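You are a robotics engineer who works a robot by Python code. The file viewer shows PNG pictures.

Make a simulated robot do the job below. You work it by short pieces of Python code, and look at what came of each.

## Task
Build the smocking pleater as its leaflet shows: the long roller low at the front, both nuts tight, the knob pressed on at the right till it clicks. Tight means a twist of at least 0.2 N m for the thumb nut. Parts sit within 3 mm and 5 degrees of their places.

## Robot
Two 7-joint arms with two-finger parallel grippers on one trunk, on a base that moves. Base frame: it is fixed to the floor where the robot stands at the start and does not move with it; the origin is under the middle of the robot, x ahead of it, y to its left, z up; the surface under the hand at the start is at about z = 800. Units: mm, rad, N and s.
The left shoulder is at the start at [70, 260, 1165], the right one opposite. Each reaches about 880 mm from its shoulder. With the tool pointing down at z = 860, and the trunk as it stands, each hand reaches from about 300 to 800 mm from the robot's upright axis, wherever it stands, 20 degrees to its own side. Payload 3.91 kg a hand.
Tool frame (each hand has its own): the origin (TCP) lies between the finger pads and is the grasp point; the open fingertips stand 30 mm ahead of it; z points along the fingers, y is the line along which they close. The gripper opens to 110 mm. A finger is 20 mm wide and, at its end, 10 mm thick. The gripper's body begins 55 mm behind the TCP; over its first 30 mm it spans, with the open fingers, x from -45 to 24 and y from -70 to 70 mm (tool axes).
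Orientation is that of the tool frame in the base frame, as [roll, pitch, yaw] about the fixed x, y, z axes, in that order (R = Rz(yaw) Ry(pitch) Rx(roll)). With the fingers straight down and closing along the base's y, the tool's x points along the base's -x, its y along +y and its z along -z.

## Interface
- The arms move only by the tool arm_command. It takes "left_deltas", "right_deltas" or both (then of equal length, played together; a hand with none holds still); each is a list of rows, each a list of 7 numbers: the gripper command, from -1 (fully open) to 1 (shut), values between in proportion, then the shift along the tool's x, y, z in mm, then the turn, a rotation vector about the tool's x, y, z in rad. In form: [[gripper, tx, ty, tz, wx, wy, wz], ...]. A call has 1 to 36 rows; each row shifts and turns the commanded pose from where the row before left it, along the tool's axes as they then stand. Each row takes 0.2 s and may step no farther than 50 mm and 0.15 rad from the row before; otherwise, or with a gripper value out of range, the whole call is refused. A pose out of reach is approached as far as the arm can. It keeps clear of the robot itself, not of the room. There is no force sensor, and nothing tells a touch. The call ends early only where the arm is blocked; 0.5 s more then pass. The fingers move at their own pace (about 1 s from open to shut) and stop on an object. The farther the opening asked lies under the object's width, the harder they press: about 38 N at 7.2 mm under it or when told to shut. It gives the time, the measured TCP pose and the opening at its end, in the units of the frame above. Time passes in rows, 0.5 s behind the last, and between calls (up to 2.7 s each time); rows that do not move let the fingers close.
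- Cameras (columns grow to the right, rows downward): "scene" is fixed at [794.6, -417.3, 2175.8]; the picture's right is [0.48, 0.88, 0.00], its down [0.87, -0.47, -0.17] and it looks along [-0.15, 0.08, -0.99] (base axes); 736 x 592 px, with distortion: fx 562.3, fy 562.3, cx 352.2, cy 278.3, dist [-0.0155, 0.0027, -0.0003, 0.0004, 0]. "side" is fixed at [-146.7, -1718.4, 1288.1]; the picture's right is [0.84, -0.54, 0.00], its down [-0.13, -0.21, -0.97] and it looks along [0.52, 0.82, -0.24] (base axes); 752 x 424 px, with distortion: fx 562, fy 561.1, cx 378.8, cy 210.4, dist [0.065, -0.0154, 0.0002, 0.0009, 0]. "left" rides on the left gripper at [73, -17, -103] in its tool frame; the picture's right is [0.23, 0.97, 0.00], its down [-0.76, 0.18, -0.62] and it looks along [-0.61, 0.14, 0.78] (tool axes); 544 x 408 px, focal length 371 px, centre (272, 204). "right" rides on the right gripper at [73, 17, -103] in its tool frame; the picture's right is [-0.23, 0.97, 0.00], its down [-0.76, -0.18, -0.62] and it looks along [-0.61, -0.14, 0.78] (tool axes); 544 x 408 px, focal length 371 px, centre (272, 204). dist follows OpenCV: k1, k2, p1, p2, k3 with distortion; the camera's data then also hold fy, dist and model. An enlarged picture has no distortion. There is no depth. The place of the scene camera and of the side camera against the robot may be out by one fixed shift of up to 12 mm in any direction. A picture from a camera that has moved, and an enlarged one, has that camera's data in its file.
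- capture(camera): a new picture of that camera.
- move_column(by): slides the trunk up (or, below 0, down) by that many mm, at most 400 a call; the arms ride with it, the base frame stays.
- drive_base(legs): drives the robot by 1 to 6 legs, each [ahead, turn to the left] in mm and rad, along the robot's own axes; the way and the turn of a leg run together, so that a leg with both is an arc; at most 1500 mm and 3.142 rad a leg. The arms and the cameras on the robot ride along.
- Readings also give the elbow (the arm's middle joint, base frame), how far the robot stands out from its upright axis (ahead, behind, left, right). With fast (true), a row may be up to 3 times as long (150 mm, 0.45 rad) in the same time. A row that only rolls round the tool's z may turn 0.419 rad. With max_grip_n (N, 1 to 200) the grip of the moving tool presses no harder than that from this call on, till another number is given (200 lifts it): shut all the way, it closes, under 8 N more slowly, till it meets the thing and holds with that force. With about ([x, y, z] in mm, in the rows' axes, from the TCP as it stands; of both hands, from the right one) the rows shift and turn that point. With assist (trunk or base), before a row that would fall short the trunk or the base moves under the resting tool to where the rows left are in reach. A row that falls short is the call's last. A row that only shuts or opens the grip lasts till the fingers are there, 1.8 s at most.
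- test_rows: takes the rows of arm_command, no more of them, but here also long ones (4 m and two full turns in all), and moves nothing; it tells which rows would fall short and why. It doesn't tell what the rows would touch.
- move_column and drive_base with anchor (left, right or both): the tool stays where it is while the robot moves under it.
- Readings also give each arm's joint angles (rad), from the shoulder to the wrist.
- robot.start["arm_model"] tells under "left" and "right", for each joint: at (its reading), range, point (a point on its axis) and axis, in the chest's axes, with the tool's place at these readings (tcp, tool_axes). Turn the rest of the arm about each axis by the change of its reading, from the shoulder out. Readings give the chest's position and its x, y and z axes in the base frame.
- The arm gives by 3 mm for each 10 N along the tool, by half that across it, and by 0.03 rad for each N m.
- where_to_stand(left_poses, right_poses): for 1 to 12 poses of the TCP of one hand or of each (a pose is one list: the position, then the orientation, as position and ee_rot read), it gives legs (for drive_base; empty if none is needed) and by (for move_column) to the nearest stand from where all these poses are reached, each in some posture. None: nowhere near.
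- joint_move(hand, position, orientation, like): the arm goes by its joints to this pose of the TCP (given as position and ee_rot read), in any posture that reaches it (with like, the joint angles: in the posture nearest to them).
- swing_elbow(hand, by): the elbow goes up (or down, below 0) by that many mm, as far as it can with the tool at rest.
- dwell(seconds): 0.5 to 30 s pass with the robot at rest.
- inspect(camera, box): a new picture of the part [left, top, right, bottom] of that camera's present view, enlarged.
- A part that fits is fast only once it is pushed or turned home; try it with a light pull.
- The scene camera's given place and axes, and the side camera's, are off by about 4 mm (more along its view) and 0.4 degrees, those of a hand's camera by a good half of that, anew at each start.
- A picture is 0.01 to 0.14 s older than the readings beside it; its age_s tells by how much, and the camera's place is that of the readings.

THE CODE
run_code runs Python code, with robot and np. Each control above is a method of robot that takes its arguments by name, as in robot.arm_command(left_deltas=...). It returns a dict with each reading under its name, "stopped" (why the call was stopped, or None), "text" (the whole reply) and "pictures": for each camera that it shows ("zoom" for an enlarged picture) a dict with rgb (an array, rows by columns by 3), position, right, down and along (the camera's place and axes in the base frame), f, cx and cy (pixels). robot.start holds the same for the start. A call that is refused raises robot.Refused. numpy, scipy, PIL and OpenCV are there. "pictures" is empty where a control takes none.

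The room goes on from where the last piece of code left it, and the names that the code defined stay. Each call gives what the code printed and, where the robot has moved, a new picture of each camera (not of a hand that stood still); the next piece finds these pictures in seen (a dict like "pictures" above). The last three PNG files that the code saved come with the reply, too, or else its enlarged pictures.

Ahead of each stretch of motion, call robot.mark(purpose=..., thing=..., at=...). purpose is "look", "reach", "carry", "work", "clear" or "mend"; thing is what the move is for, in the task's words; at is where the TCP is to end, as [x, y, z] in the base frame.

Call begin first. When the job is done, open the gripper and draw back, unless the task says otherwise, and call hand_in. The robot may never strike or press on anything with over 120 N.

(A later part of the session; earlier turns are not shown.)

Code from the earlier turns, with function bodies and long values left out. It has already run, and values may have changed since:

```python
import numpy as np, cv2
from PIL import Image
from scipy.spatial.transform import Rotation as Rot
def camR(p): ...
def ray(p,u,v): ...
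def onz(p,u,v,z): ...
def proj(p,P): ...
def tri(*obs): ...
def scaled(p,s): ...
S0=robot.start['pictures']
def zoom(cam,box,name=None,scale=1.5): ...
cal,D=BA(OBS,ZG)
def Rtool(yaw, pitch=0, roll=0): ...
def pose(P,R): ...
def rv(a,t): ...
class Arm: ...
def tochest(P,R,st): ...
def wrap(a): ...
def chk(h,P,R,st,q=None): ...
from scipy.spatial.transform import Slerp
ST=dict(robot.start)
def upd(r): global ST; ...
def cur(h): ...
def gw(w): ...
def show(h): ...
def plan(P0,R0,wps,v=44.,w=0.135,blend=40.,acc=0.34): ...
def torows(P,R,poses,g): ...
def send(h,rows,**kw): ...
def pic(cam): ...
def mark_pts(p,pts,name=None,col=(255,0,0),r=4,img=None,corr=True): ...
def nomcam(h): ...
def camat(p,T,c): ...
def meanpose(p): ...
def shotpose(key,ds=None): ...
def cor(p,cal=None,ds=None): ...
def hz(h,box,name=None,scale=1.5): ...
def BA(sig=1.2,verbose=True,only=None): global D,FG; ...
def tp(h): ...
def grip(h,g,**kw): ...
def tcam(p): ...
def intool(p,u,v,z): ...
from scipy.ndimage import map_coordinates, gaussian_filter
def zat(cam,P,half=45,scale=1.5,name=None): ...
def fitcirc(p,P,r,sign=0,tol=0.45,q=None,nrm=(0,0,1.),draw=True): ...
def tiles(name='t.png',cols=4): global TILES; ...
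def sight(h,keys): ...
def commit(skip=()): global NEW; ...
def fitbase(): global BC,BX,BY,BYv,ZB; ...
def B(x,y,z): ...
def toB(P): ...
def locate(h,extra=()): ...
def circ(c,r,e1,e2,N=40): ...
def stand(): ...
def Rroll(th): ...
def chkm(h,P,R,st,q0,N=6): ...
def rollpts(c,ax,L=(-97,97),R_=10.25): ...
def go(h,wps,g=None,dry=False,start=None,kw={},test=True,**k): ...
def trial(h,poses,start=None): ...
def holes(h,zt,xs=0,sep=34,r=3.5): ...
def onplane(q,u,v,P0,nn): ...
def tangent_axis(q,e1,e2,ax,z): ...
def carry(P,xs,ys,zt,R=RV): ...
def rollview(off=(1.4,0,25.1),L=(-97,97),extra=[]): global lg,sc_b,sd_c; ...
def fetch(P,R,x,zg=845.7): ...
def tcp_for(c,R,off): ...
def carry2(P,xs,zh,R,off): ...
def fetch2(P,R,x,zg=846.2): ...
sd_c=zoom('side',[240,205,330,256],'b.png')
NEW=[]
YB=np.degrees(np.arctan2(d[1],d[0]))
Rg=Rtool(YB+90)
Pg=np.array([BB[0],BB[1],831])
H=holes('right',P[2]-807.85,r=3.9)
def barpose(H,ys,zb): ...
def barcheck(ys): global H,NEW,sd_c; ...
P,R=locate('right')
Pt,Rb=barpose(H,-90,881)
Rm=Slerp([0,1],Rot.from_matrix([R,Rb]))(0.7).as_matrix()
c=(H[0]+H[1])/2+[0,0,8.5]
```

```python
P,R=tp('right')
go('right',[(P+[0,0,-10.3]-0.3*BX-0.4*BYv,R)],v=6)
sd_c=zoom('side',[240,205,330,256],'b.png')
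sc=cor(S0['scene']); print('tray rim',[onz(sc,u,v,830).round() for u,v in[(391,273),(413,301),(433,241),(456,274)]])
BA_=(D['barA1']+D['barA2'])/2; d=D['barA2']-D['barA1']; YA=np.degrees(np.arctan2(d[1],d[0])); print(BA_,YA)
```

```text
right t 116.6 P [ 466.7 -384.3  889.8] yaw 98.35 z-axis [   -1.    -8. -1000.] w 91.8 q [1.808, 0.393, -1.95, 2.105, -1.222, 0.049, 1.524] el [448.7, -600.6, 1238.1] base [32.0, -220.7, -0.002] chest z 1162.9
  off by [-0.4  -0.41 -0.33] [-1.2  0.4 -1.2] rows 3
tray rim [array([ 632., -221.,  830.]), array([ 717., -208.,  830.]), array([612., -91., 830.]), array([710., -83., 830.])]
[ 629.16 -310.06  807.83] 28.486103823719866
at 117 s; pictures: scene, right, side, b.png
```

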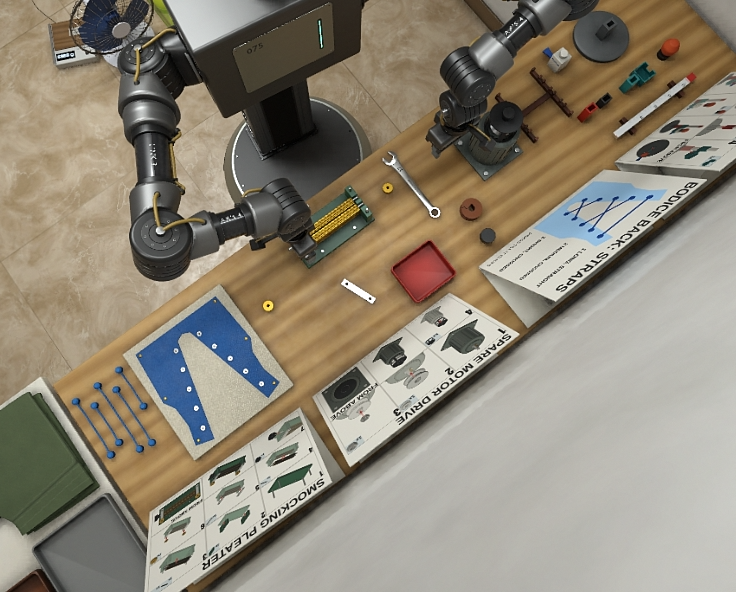

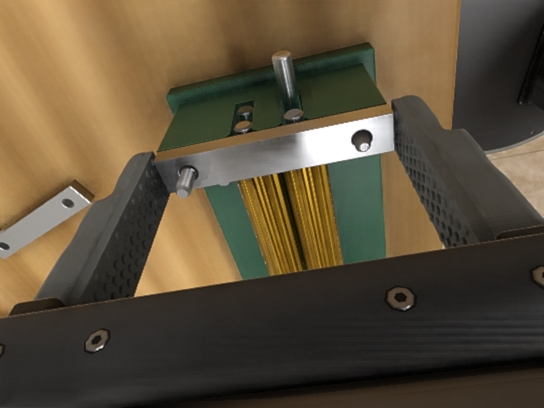

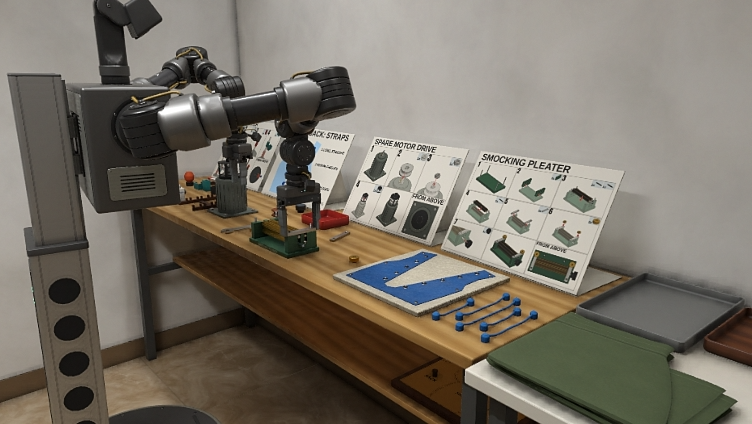

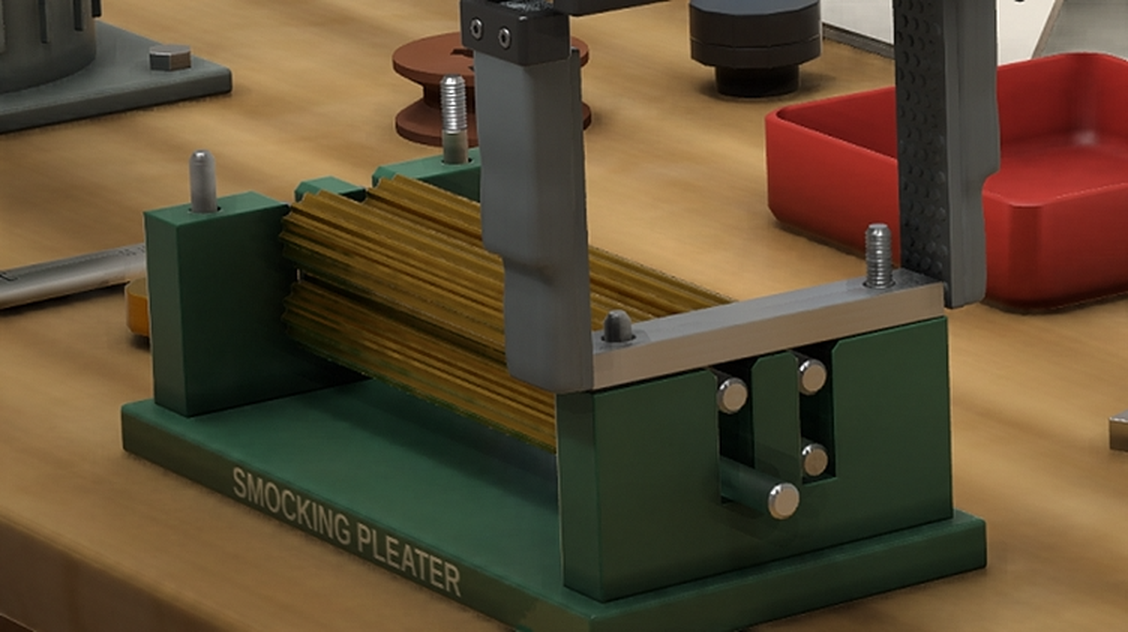

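```python
P,R=tp('right'); Rg=Rtool(YA+90); Pg=np.array([BA_[0],BA_[1],831.3])
wps=[(P+[0,0,45],R),(Pg+[0,0,100],Rg),(Pg+[0,0,30],Rg),(Pg,Rg,15)]
go('right',wps,dry=True,blend=25)
robot.mark(purpose='clear',thing='right top bar',at=[float(v) for v in wps[0][0]])
grip('right',gw(106))
robot.mark(purpose='reach',thing='second top bar',at=[float(v) for v in Pg])
go('right',wps,start=(P,R),blend=25)
NEW=[]; sight('right',['barA1','barA2']); P,R=locate('right'); tiles(); commit(); print(P-Pg)
```

```text
11 rows every row is in reach
right t 117.1 P [ 466.9 -384.3  889.7] yaw 98.35 z-axis [   -1.    -8. -1000.] w 105.5 q [1.808, 0.393, -1.95, 2.103, -1.222, 0.049, 1.522] el [448.7, -600.6, 1238.1] base [32.0, -220.7, -0.002] chest z 1162.9
right t 119.7 P [ 628.5 -307.4  833.5] yaw 118.64 z-axis [    1.     2. -1000.] w 105.5 q [1.689, 0.03, -2.131, 1.203, -1.082, 0.304, 0.707] el [476.4, -466.2, 1190.6] base [32.0, -220.7, -0.002] chest z 1163.1
  off by [-0.66  2.66  2.2 ] [ 1.6 -0.9  2.6] rows 11
right barA1 shift [-0.57  0.92  0.  ] r 4.01
right barA2 shift [-0.88  1.16  0.  ] r 3.85
shot fix [ 0.79 -1.14  0.25 -0.39  0.52 -1.53] res 2.55
[-0.42  1.25  1.47]
at 120 s; pictures: scene, right, side, t.png
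```

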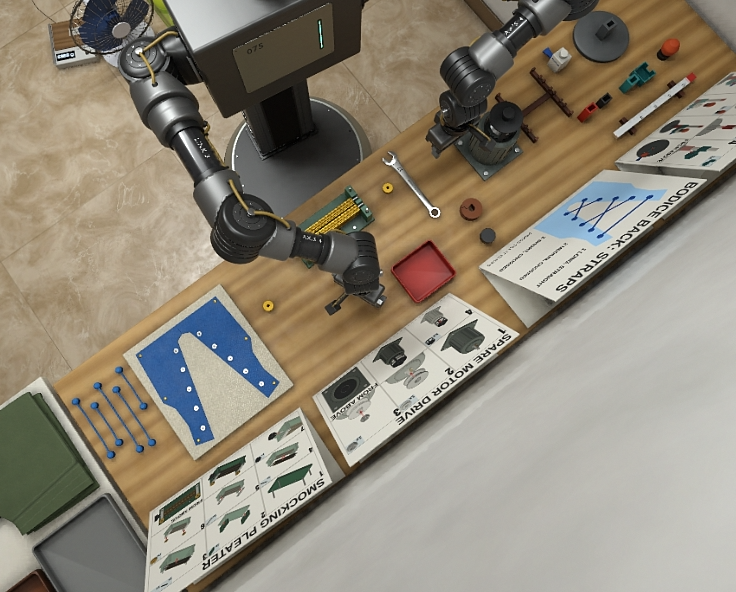

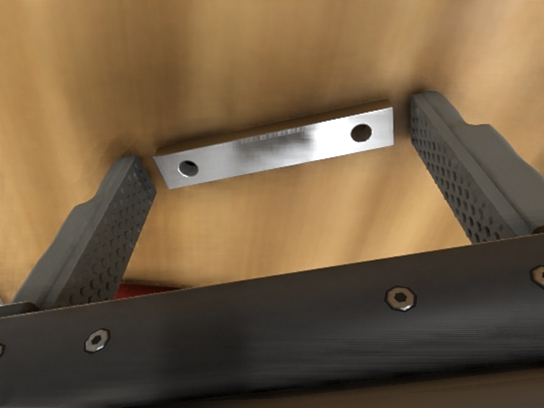

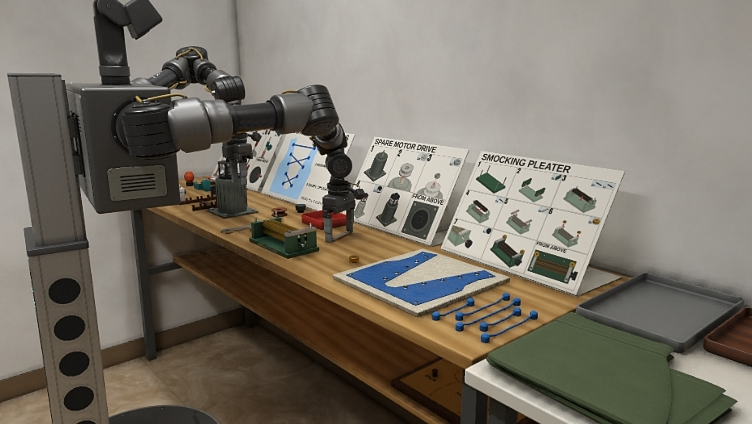

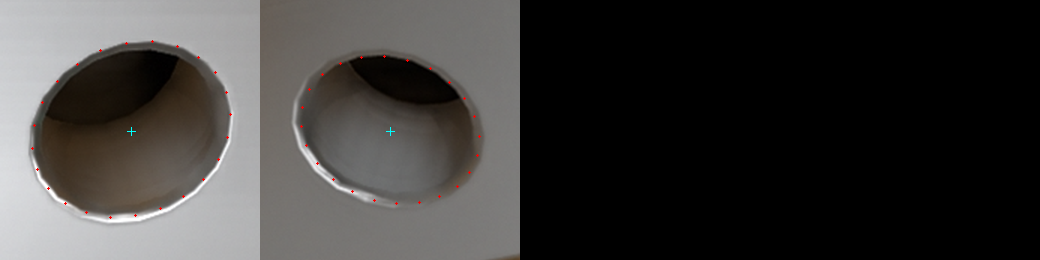

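```python
grip('right',1.0)
H=holes('right',25.0,xs=1.3,r=3.9); TILES=[]
Pt,Rb=barpose(H,90,883); P,R=tp('right')
wps=[(P+[0,0,95],Rtool(YA+85)),(Pt+[0,0,22],Rb),(Pt,Rb,12)]
robot.mark(purpose='carry',thing='top bar onto the left end frame',at=[float(v) for v in barpose(H,90,859)[0]])
go('right',wps,blend=35)
r_h=barcheck(90)
```

```text
right t 121.0 P [ 629.  -309.   831.8] yaw 118.64 z-axis [    1.     2. -1000.] w 91.1 q [1.689, 0.033, -2.129, 1.206, -1.082, 0.304, 0.707] el [475.0, -472.5, 1191.3] base [32.0, -220.7, -0.002] chest z 1163.1
holes in tool [  1.49 -33.76  25.  ] [ 1.58 34.02 25.  ] scaled to 68: [  1.27 -33.92  25.39] [ 1.36 34.08 25.39]
right t 123.9 P [ 443.8 -205.2  917.1] yaw 97.95 z-axis [   -2.    -2. -1000.] w 91.1 q [1.831, -0.066, -1.836, 1.859, -1.229, 0.173, 1.772] el [462.9, -431.0, 1254.9] base [32.0, -220.7, -0.002] chest z 1166.0
  off by [ 2.84 -0.61  0.21] [-2.3  2.3 -3.9] rows 12
holes in tool [  1.51 -33.89  25.39] [ 1.31 34.06 25.39] scaled to 68: [  1.46 -33.93  25.48] [ 1.26 34.07 25.48]
TCP [  2.23  90.29 916.9 ] holes below [array([ 36.09,  88.63, 882.85]), array([-31.91,  89.13, 882.98])]
at 124 s; pictures: scene, right, side, a.png, b.png, t.png
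```

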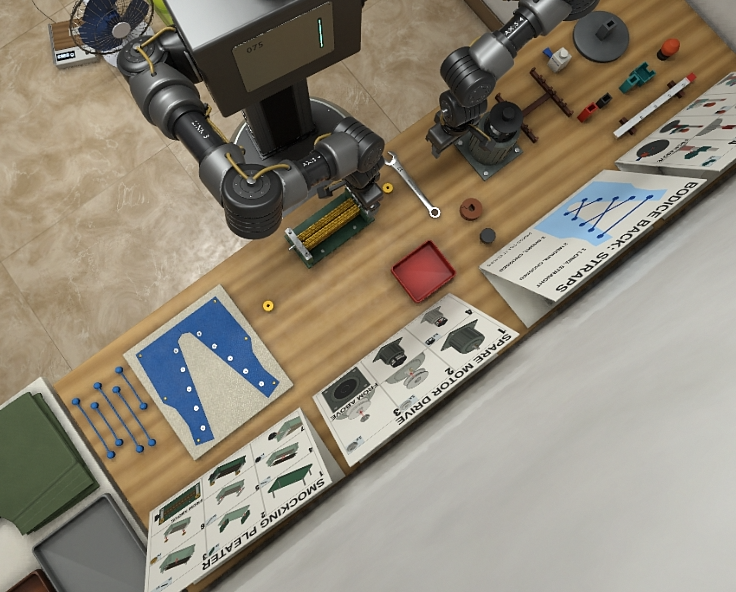

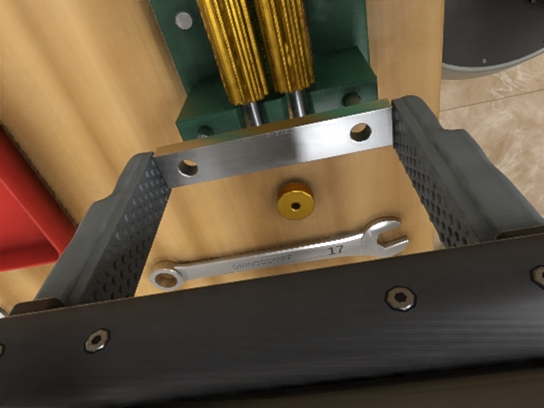

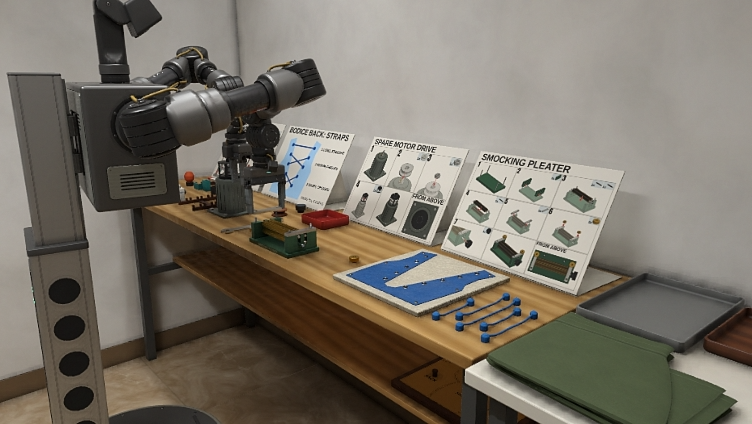

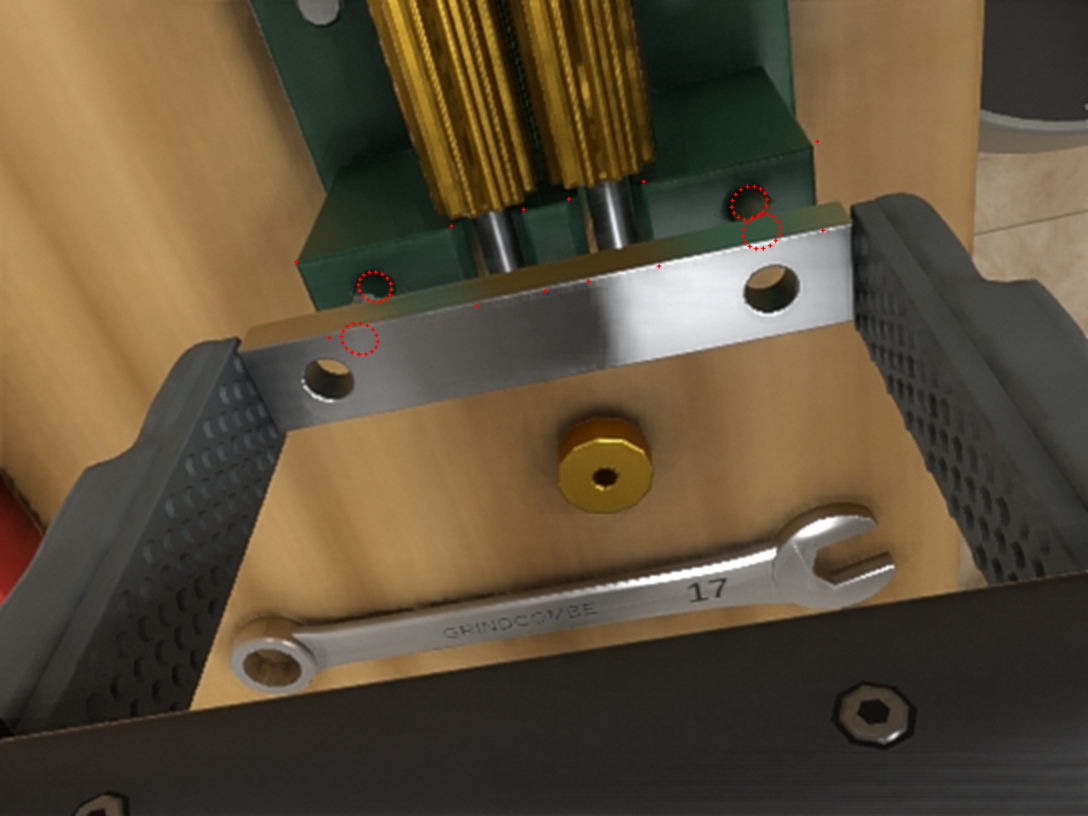

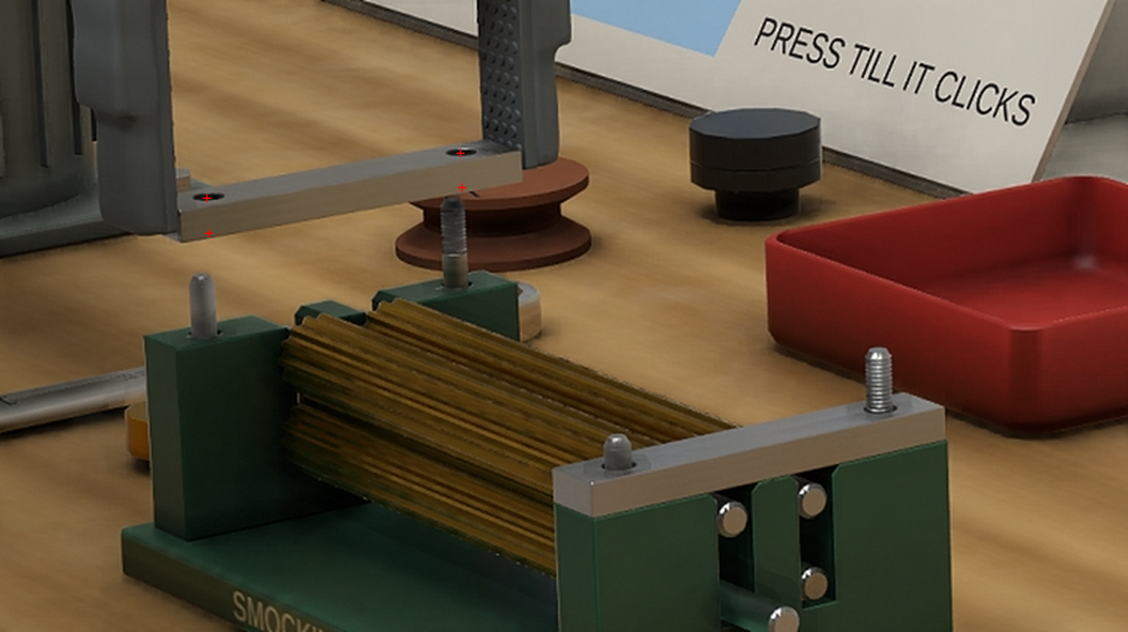

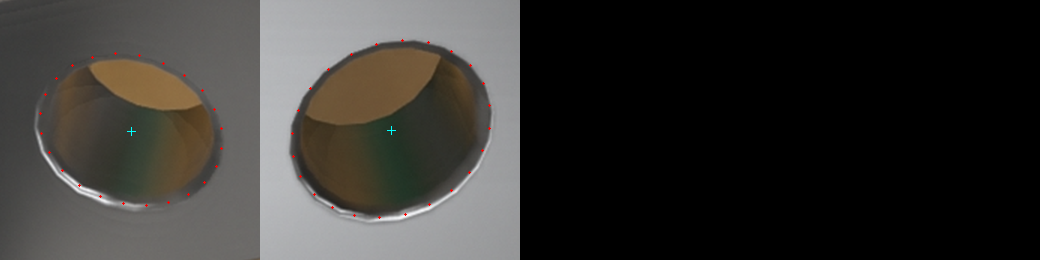

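```python
sight('right',['sL','nut2']); P,R=locate('right'); TILES=[]; commit()
print([toB(P+R@(h_+[0,0,8.5])) for h_ in H])
Pt,Rb=barpose(H,90,881); Rm=Slerp([0,1],Rot.from_matrix([R,Rb]))(0.6).as_matrix()
c=(H[0]+H[1])/2+[0,0,8.5]
rn2=zat('right',D['nut2'],name='c.png')
go('right',[(B(0,90,881)-Rm@c,Rm),(B(0,90,868)-Rm@c,Rm)],v=5,blend=1)
r_h=barcheck(90)
```

```text
right sL shift [-0.14  0.64  0.  ] r 3.93
right nut2 shift [0.07 0.63 0.  ] r 3.35
shot fix [ 0.04 -0.65  0.11 -0.3  -0.06  0.57] res 0.8999999999999999
[array([ 36.04,  88.  , 882.96]), array([-31.96,  88.45, 883.09])]
right t 125.0 P [ 440.6 -205.4  902.8] yaw 98.58 z-axis [    2.     7. -1000.] w 91.1 q [1.801, -0.072, -1.85, 1.868, -1.216, 0.131, 1.773] el [465.0, -428.7, 1244.5] base [32.0, -220.7, -0.002] chest z 1166.0
  off by [-0.37 -0.89  0.82] [ 8.2 -2.2  5.5] rows 4
holes in tool [  1.47 -34.15  25.48] [ 1.26 34.07 25.48] scaled to 68: [  1.69 -33.99  25.09] [ 1.49 34.01 25.09]
TCP [ -0.86  91.18 902.59] holes below [array([ 33.25,  89.91, 869.1 ]), array([-34.75,  89.73, 868.88])]
at 125 s; pictures: scene, right, side, a.png, b.png, t.png
```

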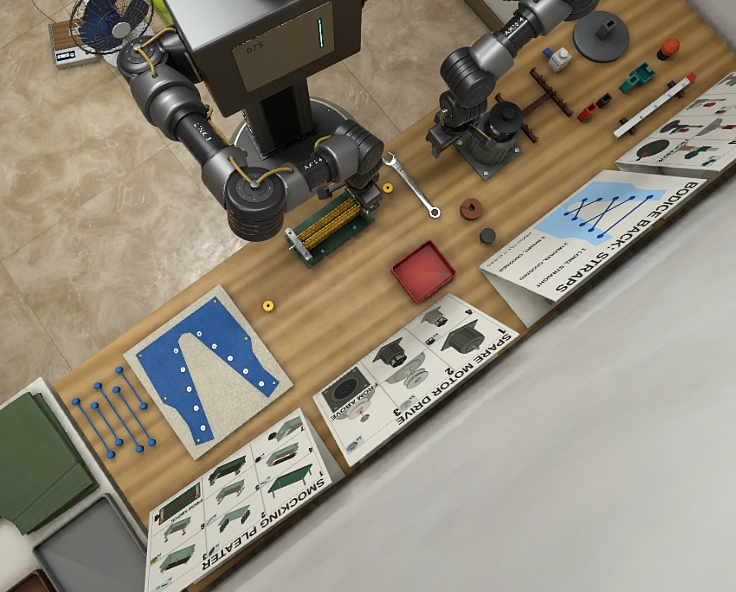

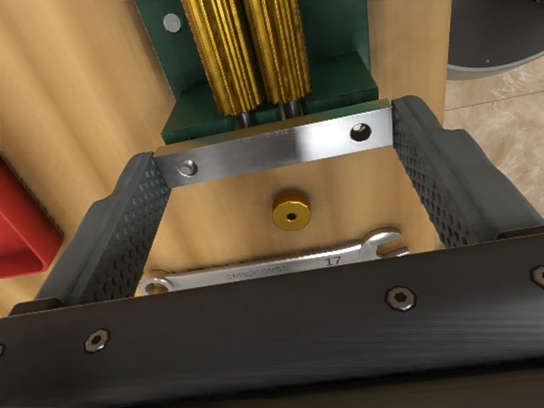

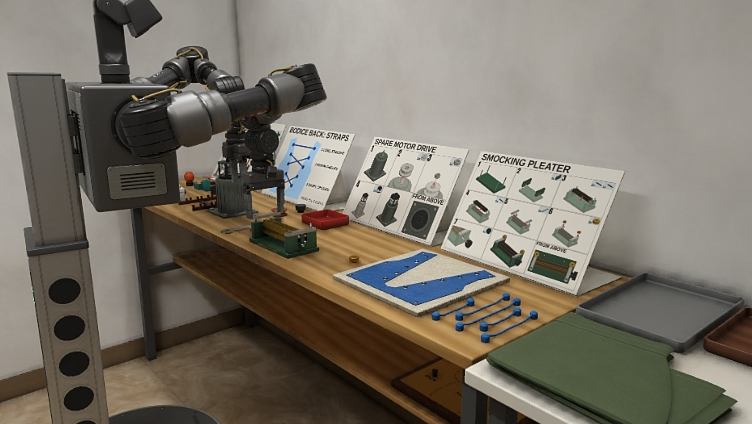

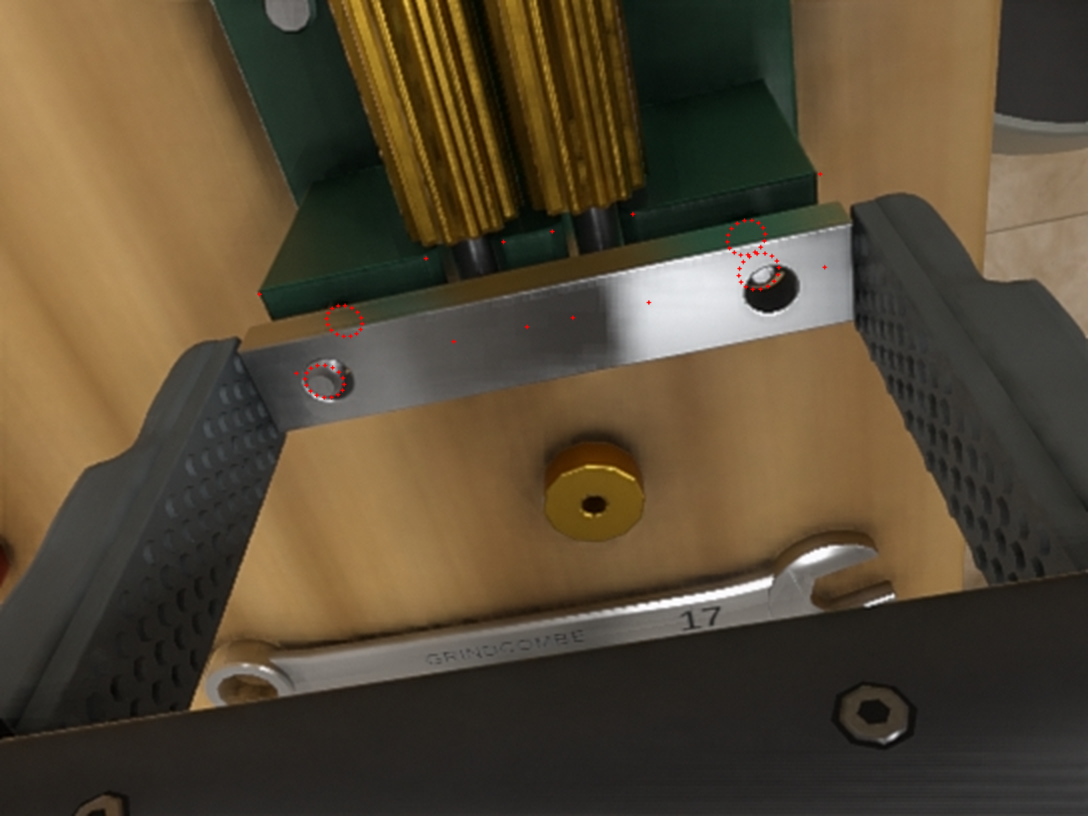

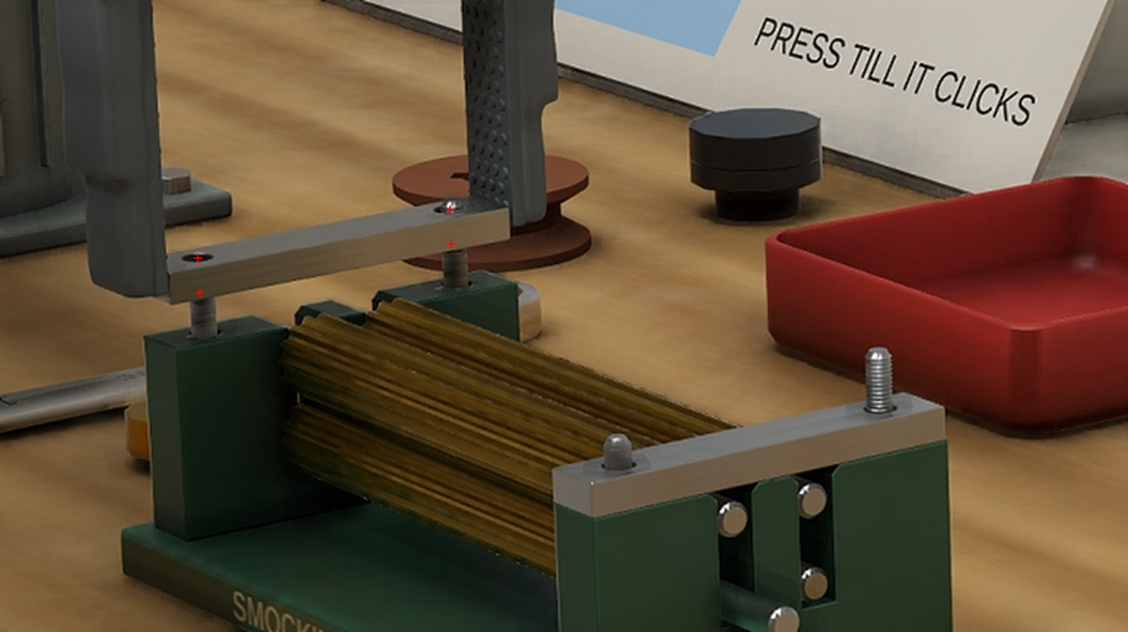

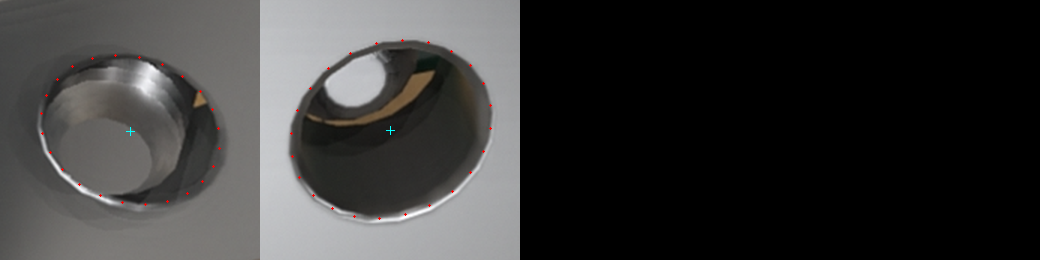

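```python
P,R=tp('right')
go('right',[(P+[0,0,-11.2]+0.6*BX,R)],v=6)
sd_c=zoom('side',[240,205,330,256],'b.png')
def polyfit12(p,C,Rr,q=None,sign=0,tol=1.5,name=None,fixc=False):
    """fit a level 12-gon: centre, across-flats radius, angle of a flat's normal (deg, mod 30)"""
    q=q or cor(p); g=gaussian_filter(p['rgb'].astype(float),(1.2,1.2,0)); best=None
    gx=np.gradient(g,axis=1); gy=np.gradient(g,axis=0); mag=np.sqrt((gx**2+gy**2).sum(2))
    def outline(x):
        a=np.radians(x[3]+30*np.arange(12)); t=np.linspace(-0.8,0.8,7)*np.tan(np.radians(15))
        nx,ny=np.cos(a)[:,None],np.sin(a)[:,None]
        return np.c_[(x[0]+x[2]*(nx-ny*t)).ravel(),(x[1]+x[2]*(ny+nx*t)).ravel(),np.full(84,C[2])]
    def cost(x):
        uv=proj(q,outline(x)); return -np.sqrt(map_coordinates(mag,[uv[:,1],uv[:,0]],order=1,mode='nearest')).mean()
    from scipy.optimize import minimize
    cands=sorted([(cost([C[0]+dx,C[1]+dy,r,a]),[C[0]+dx,C[1]+dy,r,a]) for a in range(0,30,3) for r in np.arange(Rr-0.6,Rr+0.61,0.2) for dx in np.arange(-tol,tol+.01,0.3) for dy in np.arange(-tol,tol+.01,0.3)])[:4]
    x=min([minimize(cost,c[1],method='Nelder-Mead',options=dict(initial_simplex=np.array(c[1])+np.vstack([np.zeros(4),np.diag([.2,.2,.2,2])]))) for c in cands],key=lambda s:s.fun).x
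    if name: 
        im=p['rgb'].copy()
        for u,v in proj(q,outline(x)): cv2.circle(im,(int(round(u)),int(round(v))),1,(255,0,0),-1)
        Image.fromarray(im).save(name)
    return x
x2=polyfit12(rn2,D['nut2'],12.6,tol=0.6,name='a.png'); print('nut2',x2,D['nut2'])
sn1=zat('scene',D['nut1'],half=61); x1=polyfit12(sn1,D['nut1'],12.6,tol=0.6,name='c.png'); print('nut1',x1,D['nut1'])
```

```text
right t 125.9 P [ 440.5 -204.1  892. ] yaw 98.47 z-axis [    1.     3. -1000.] w 91.2 q [1.78, -0.077, -1.866, 1.854, -1.213, 0.113, 1.765] el [468.6, -426.8, 1235.0] base [32.0, -220.7, -0.002] chest z 1166.1
  off by [-0.15  0.67  0.61] [-4.2  1.  -1.9] rows 3
nut2 [ 434.77 -116.66   12.91   20.69] [ 434.7  -116.74  814.01]
nut1 [ 554.66 -520.62   12.51   28.92] [ 554.47 -520.44  814.02]
at 126 s; pictures: scene, right, side, b.png, a.png, c.png
```

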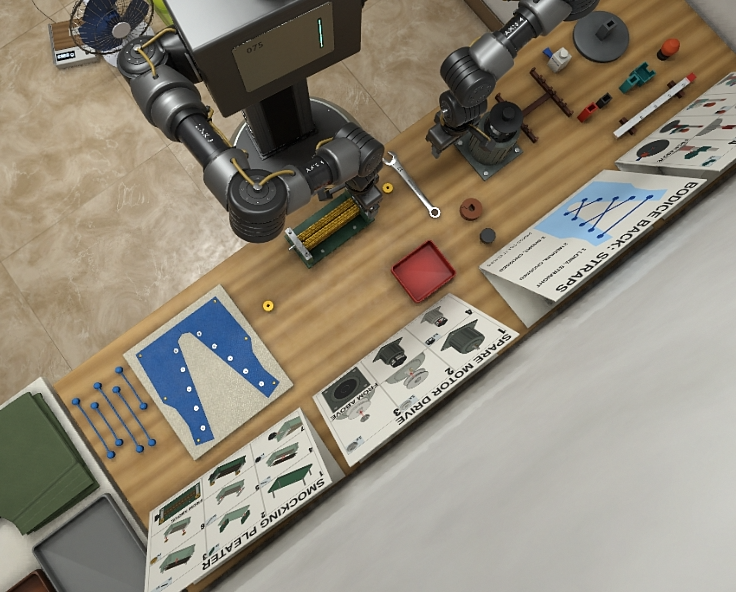

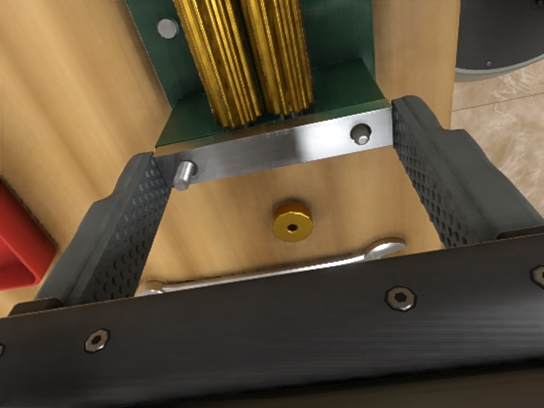

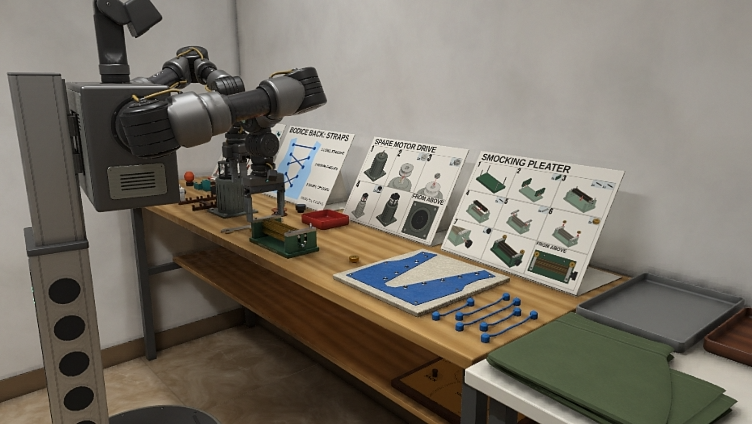

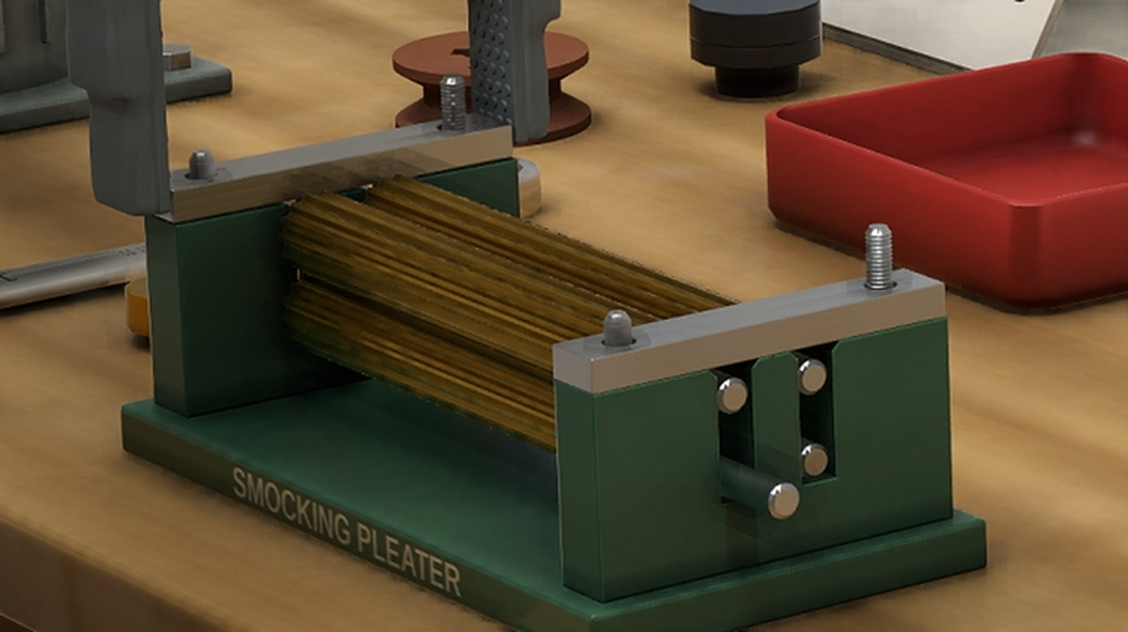

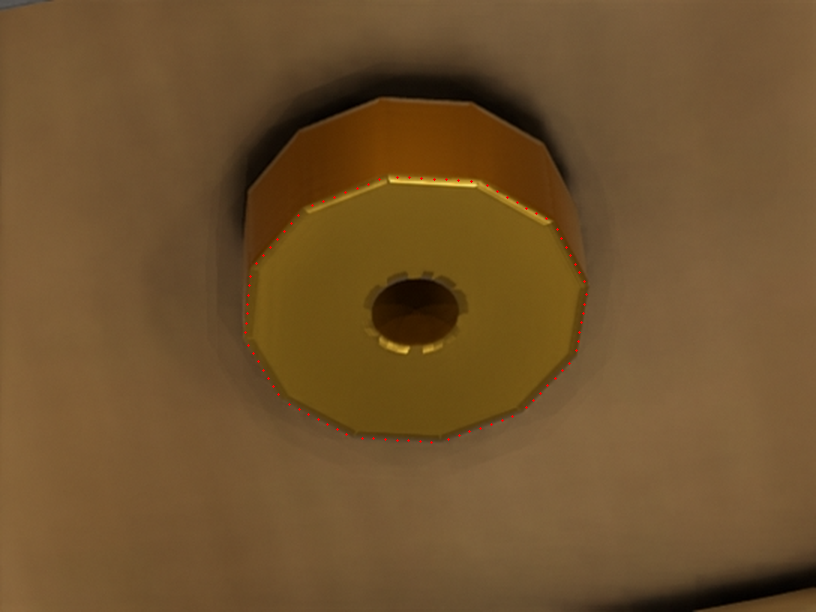

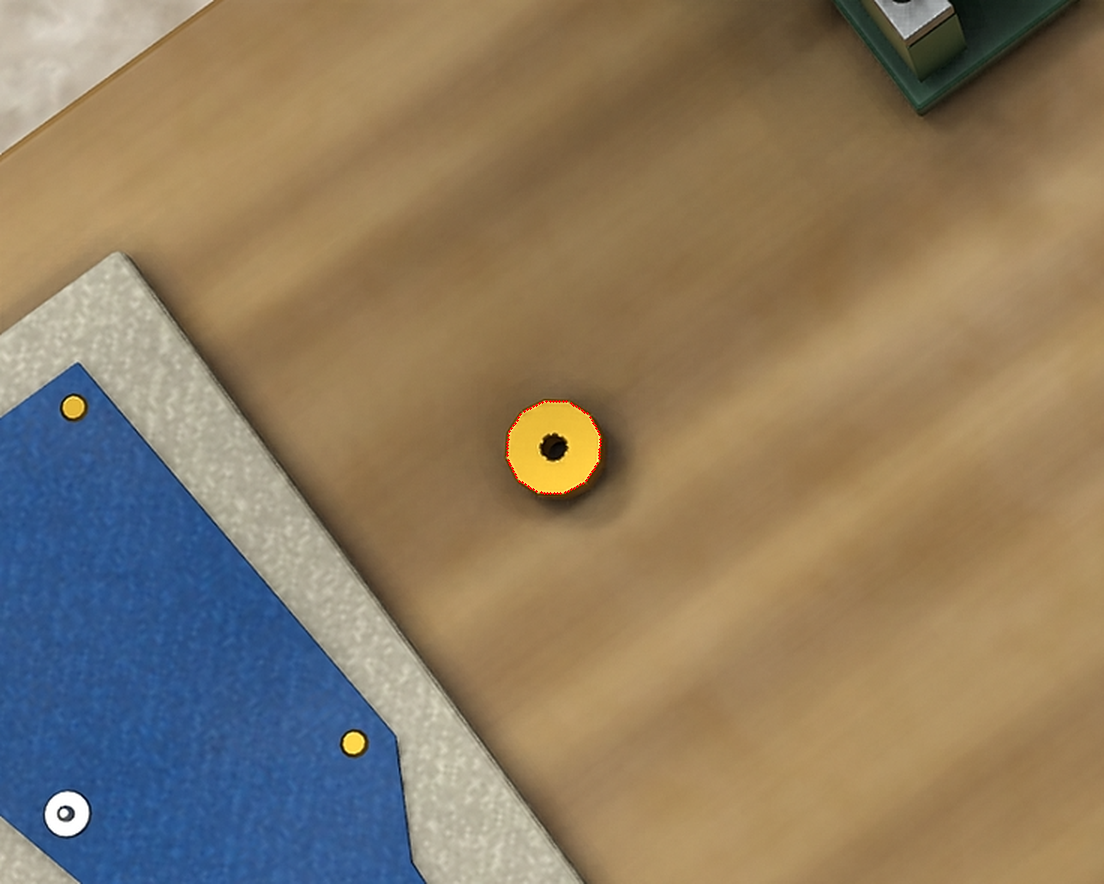

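```python
P,R=tp('right'); N1=np.array([554.5,-520.5,814.0]); YN=238.9; Rg=Rtool(YN); Pg=np.array([N1[0],N1[1],833.8])
wps=[(P+[0,0,45],Rtool(BY+92)),(B(40,-150,935),Rtool(190)),(Pg+[0,0,35],Rg),(Pg,Rg,15)]
go('right',wps,dry=True,blend=25,w=0.148)
robot.mark(purpose='clear',thing='left top bar',at=[float(v) for v in wps[0][0]])
grip('right',gw(106))
robot.mark(purpose='reach',thing='right thumb nut',at=[float(v) for v in Pg])
go('right',wps,start=(P,R),blend=25,w=0.148,g=lambda u:gw(106 if u<1.1 else 40))
def nutin(h,zt,name='a.png',c=(0,0)):
    P,R=cur(h); Pt=np.array([c[0],c[1],zt]); p=zat(h,P+R@Pt,half=70); q=tcam(p)
    uv,Ph,r=fitcirc(p,Pt,3.35,1,q=q,tol=0.6,draw=False)
    x=polyfit12(p,Ph,12.9,q=q,tol=0.3,name=name)
    c0=q['position']; k=12.92/x[2]; C=c0+(np.array([x[0],x[1],zt])-c0)*k
    print('nut in tool: hole',Ph,round(r,2),'outline',x,'scaled',C); return C,x,p
C,x,p=nutin('right',cur('right')[0][2]-814)
```

```text
23 rows every row is in reach
right t 126.4 P [ 440.8 -204.3  891.3] yaw 98.47 z-axis [    1.     3. -1000.] w 105.7 q [1.777, -0.079, -1.868, 1.852, -1.211, 0.113, 1.763] el [467.5, -424.9, 1233.6] base [32.0, -220.7, -0.002] chest z 1166.0
right t 131.4 P [ 554.8 -520.1  831.6] yaw -120.99 z-axis [   -3.    -2. -1000.] w 40.3 q [1.777, 0.592, -2.204, 1.726, -1.038, 0.094, -1.503] el [419.8, -675.0, 1213.4] base [32.0, -220.7, -0.002] chest z 1164.7
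  off by [ 0.3  0.4 -2.2] [-1.7  2.9  2. ] rows 23
nut in tool: hole [ 0.4  -0.14 17.6 ] 3.86 outline [ 0.38 -0.11 12.36  0.26] scaled [-2.85 -0.88 22.83]
at 131 s; pictures: scene, right, side, a.png
```

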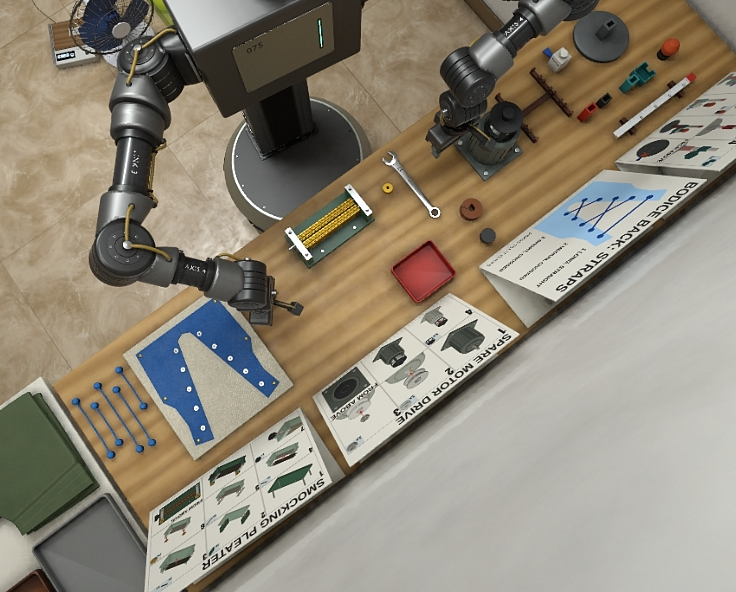

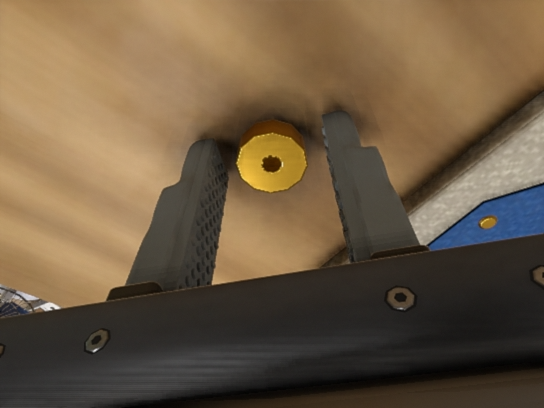

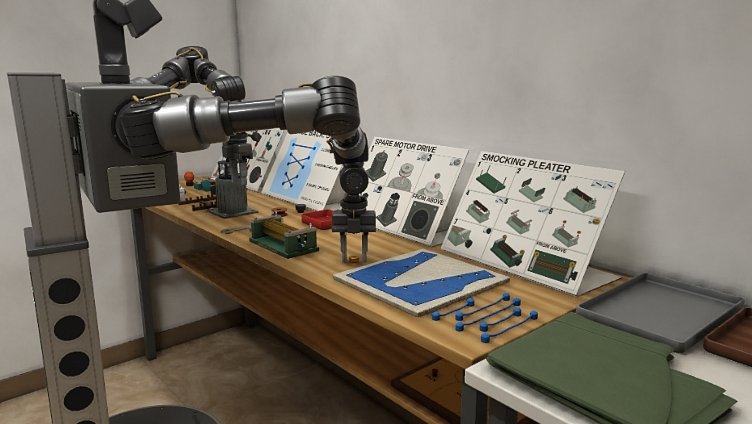

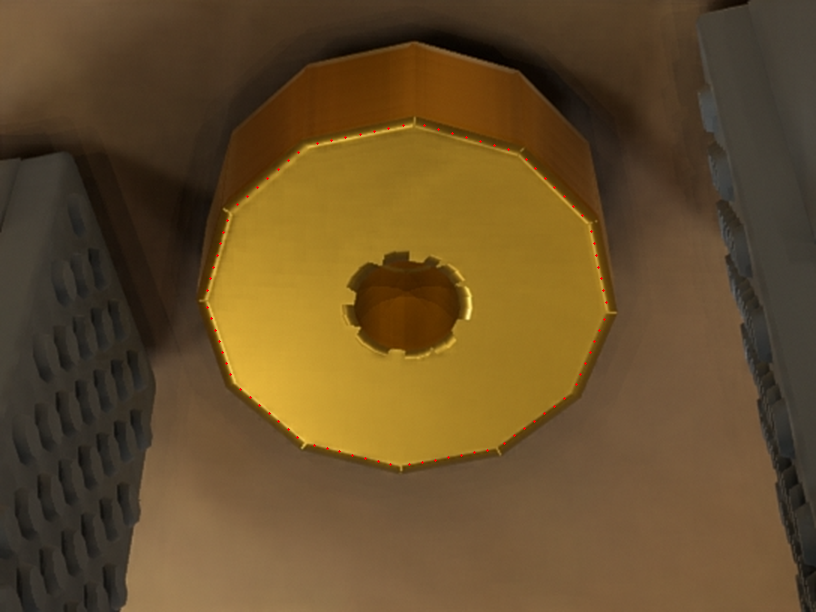

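```python
grip('right',1.0,max_grip_n=22)
P0,R0=tp('right'); zt=cur('right')[0][2]-814
C,x,p=nutin('right',zt); P0,R0=tp('right'); zt=P0[2]-814; print('zt',zt)
SR=B(34,-90,879.4)
for yaw in (330,340,345,350):
    q,ep,er,el=chk('right',SR+[0,0,32],Rtool(yaw),stand(),ST['right_joint angles']); print(yaw,q,ep)
```

```text
right t 132.8 P [ 554.8 -520.1  831.5] yaw -121.16 z-axis [   -2.    -0. -1000.] w 26.2 q [1.775, 0.592, -2.204, 1.726, -1.038, 0.094, -1.503] el [419.8, -675.0, 1213.4] base [32.0, -220.7, -0.002] chest z 1164.6
nut in tool: hole [ 0.49  0.11 17.5 ] 3.87 outline [ 0.49  0.1  12.36  0.76] scaled [-2.76 -0.66 22.77]
zt 17.696051072262662
330 [ 1.99  0.32 -2.17  2.01 -1.    0.17 -2.57] 0.0034764843019442415
340 [ 1.99  0.32 -2.19  2.01 -0.98  0.18 -2.74] 0.00025110379325909944
345 [ 2.    0.31 -2.19  2.01 -0.97  0.18 -2.83] 0.0012371415099378354
350 [ 2.    0.31 -2.2   2.01 -0.96  0.18 -2.92] 0.0031486955894203745
at 133 s; pictures: scene, right, side, a.png
```

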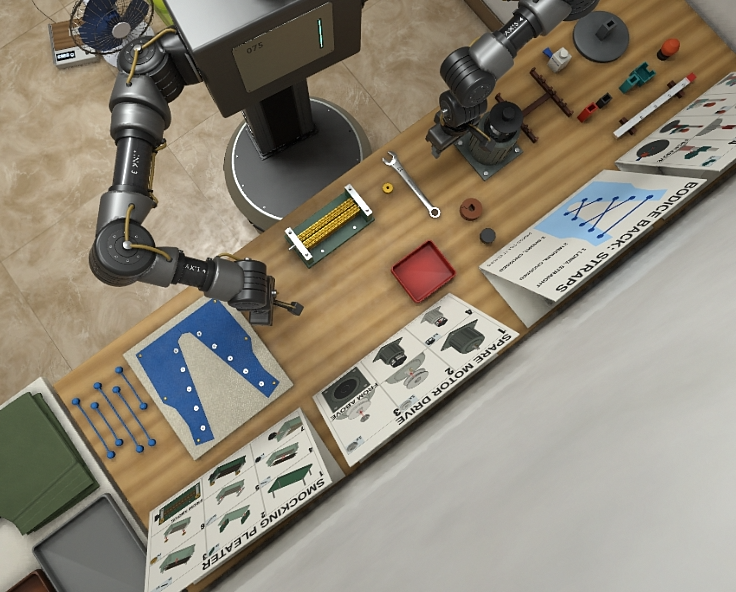

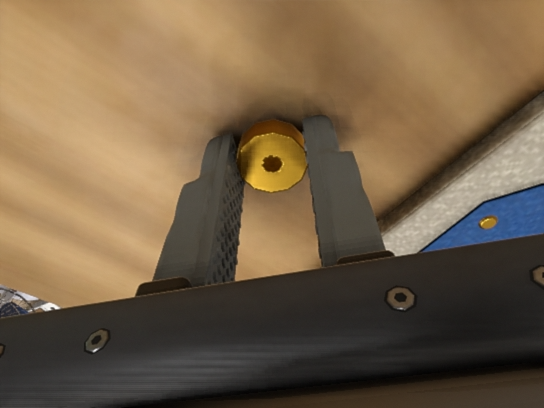

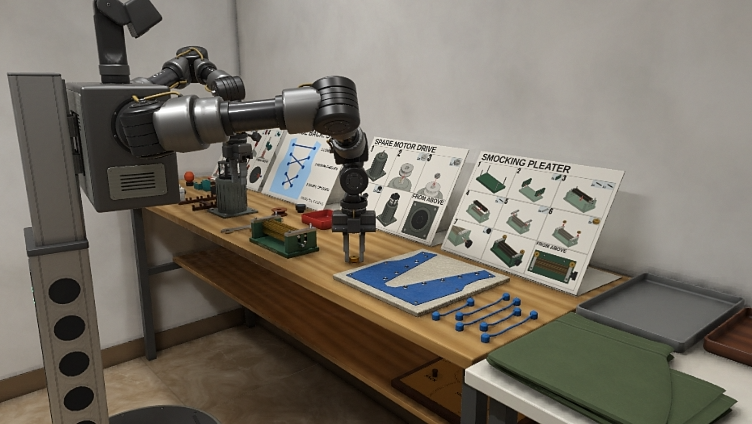

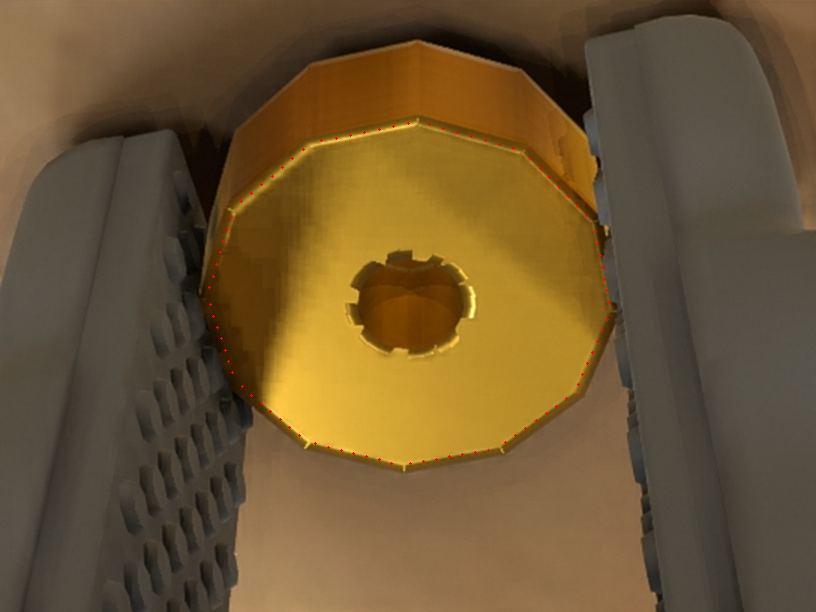

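```python
NO=np.array([0.35,0.05,17.7]); Y0=346.; Rn=Rtool(Y0); P,R=tp('right')
Pt=B(34,-90,882.6)-Rn@(NO+[0,0,14])
robot.mark(purpose='carry',thing='right thumb nut onto the right stud',at=[float(v) for v in Pt-[0,0,5]])
go('right',[(P+[0,0,90],Rtool(275)),(Pt+[0,0,22],Rtool(Y0-4)),(Pt,Rn,12)],blend=35,w=0.148)
def nutview(h,ys,NO=None,extra=[]):
    global sd_c,r_h
    r_h=hz(h,[122,40,422,265],scale=2); P,R=tp(h)
    pts=circ(B(34,ys,867.0),3,BX,BYv,16)+circ(B(34,ys,877.4),3,BX,BYv,16)+circ(B(-34,ys,867.0),3,BX,BYv,16)+[B(x,ys+s*7,867) for x in(-46,46) for s in(-1,1)]
    mark_pts(r_h,pts,'a.png',r=2)
    u,v=proj(cor(S0['side']),B(34,ys,880))[0]; sd_c=zoom('side',[u-31,v-17.5,u+31,v+17.5])
    pts=[B(34,ys,879.4)]
    if NO is not None:
        pts+=circ(P+R@NO,13.2,R[:,0],R[:,1],36)+circ(P+R@(NO+[0,0,10]),13.2,R[:,0],R[:,1],36); print('nut bottom',toB(P+R@(NO+[0,0,14])))
    mark_pts(sd_c,pts,'b.png',r=1); print('TCP',toB(P))
nutview('right',-90,NO)
```

```text
right t 136.6 P [ 499.6 -379.8  916.3] yaw -13.84 z-axis [    4.    -3. -1000.] w 26.2 q [1.963, 0.332, -2.114, 2.0, -1.054, 0.175, -2.868] el [442.6, -580.3, 1289.8] base [32.0, -220.7, -0.002] chest z 1165.1
  off by [-1.29 -0.52  2.  ] [-2.5 -3.5  2.8] rows 17
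nut bottom [ 32.46 -90.39 883.66]
TCP [ 32.69 -90.48 915.36]
at 137 s; pictures: scene, right, side, a.png, b.png
```

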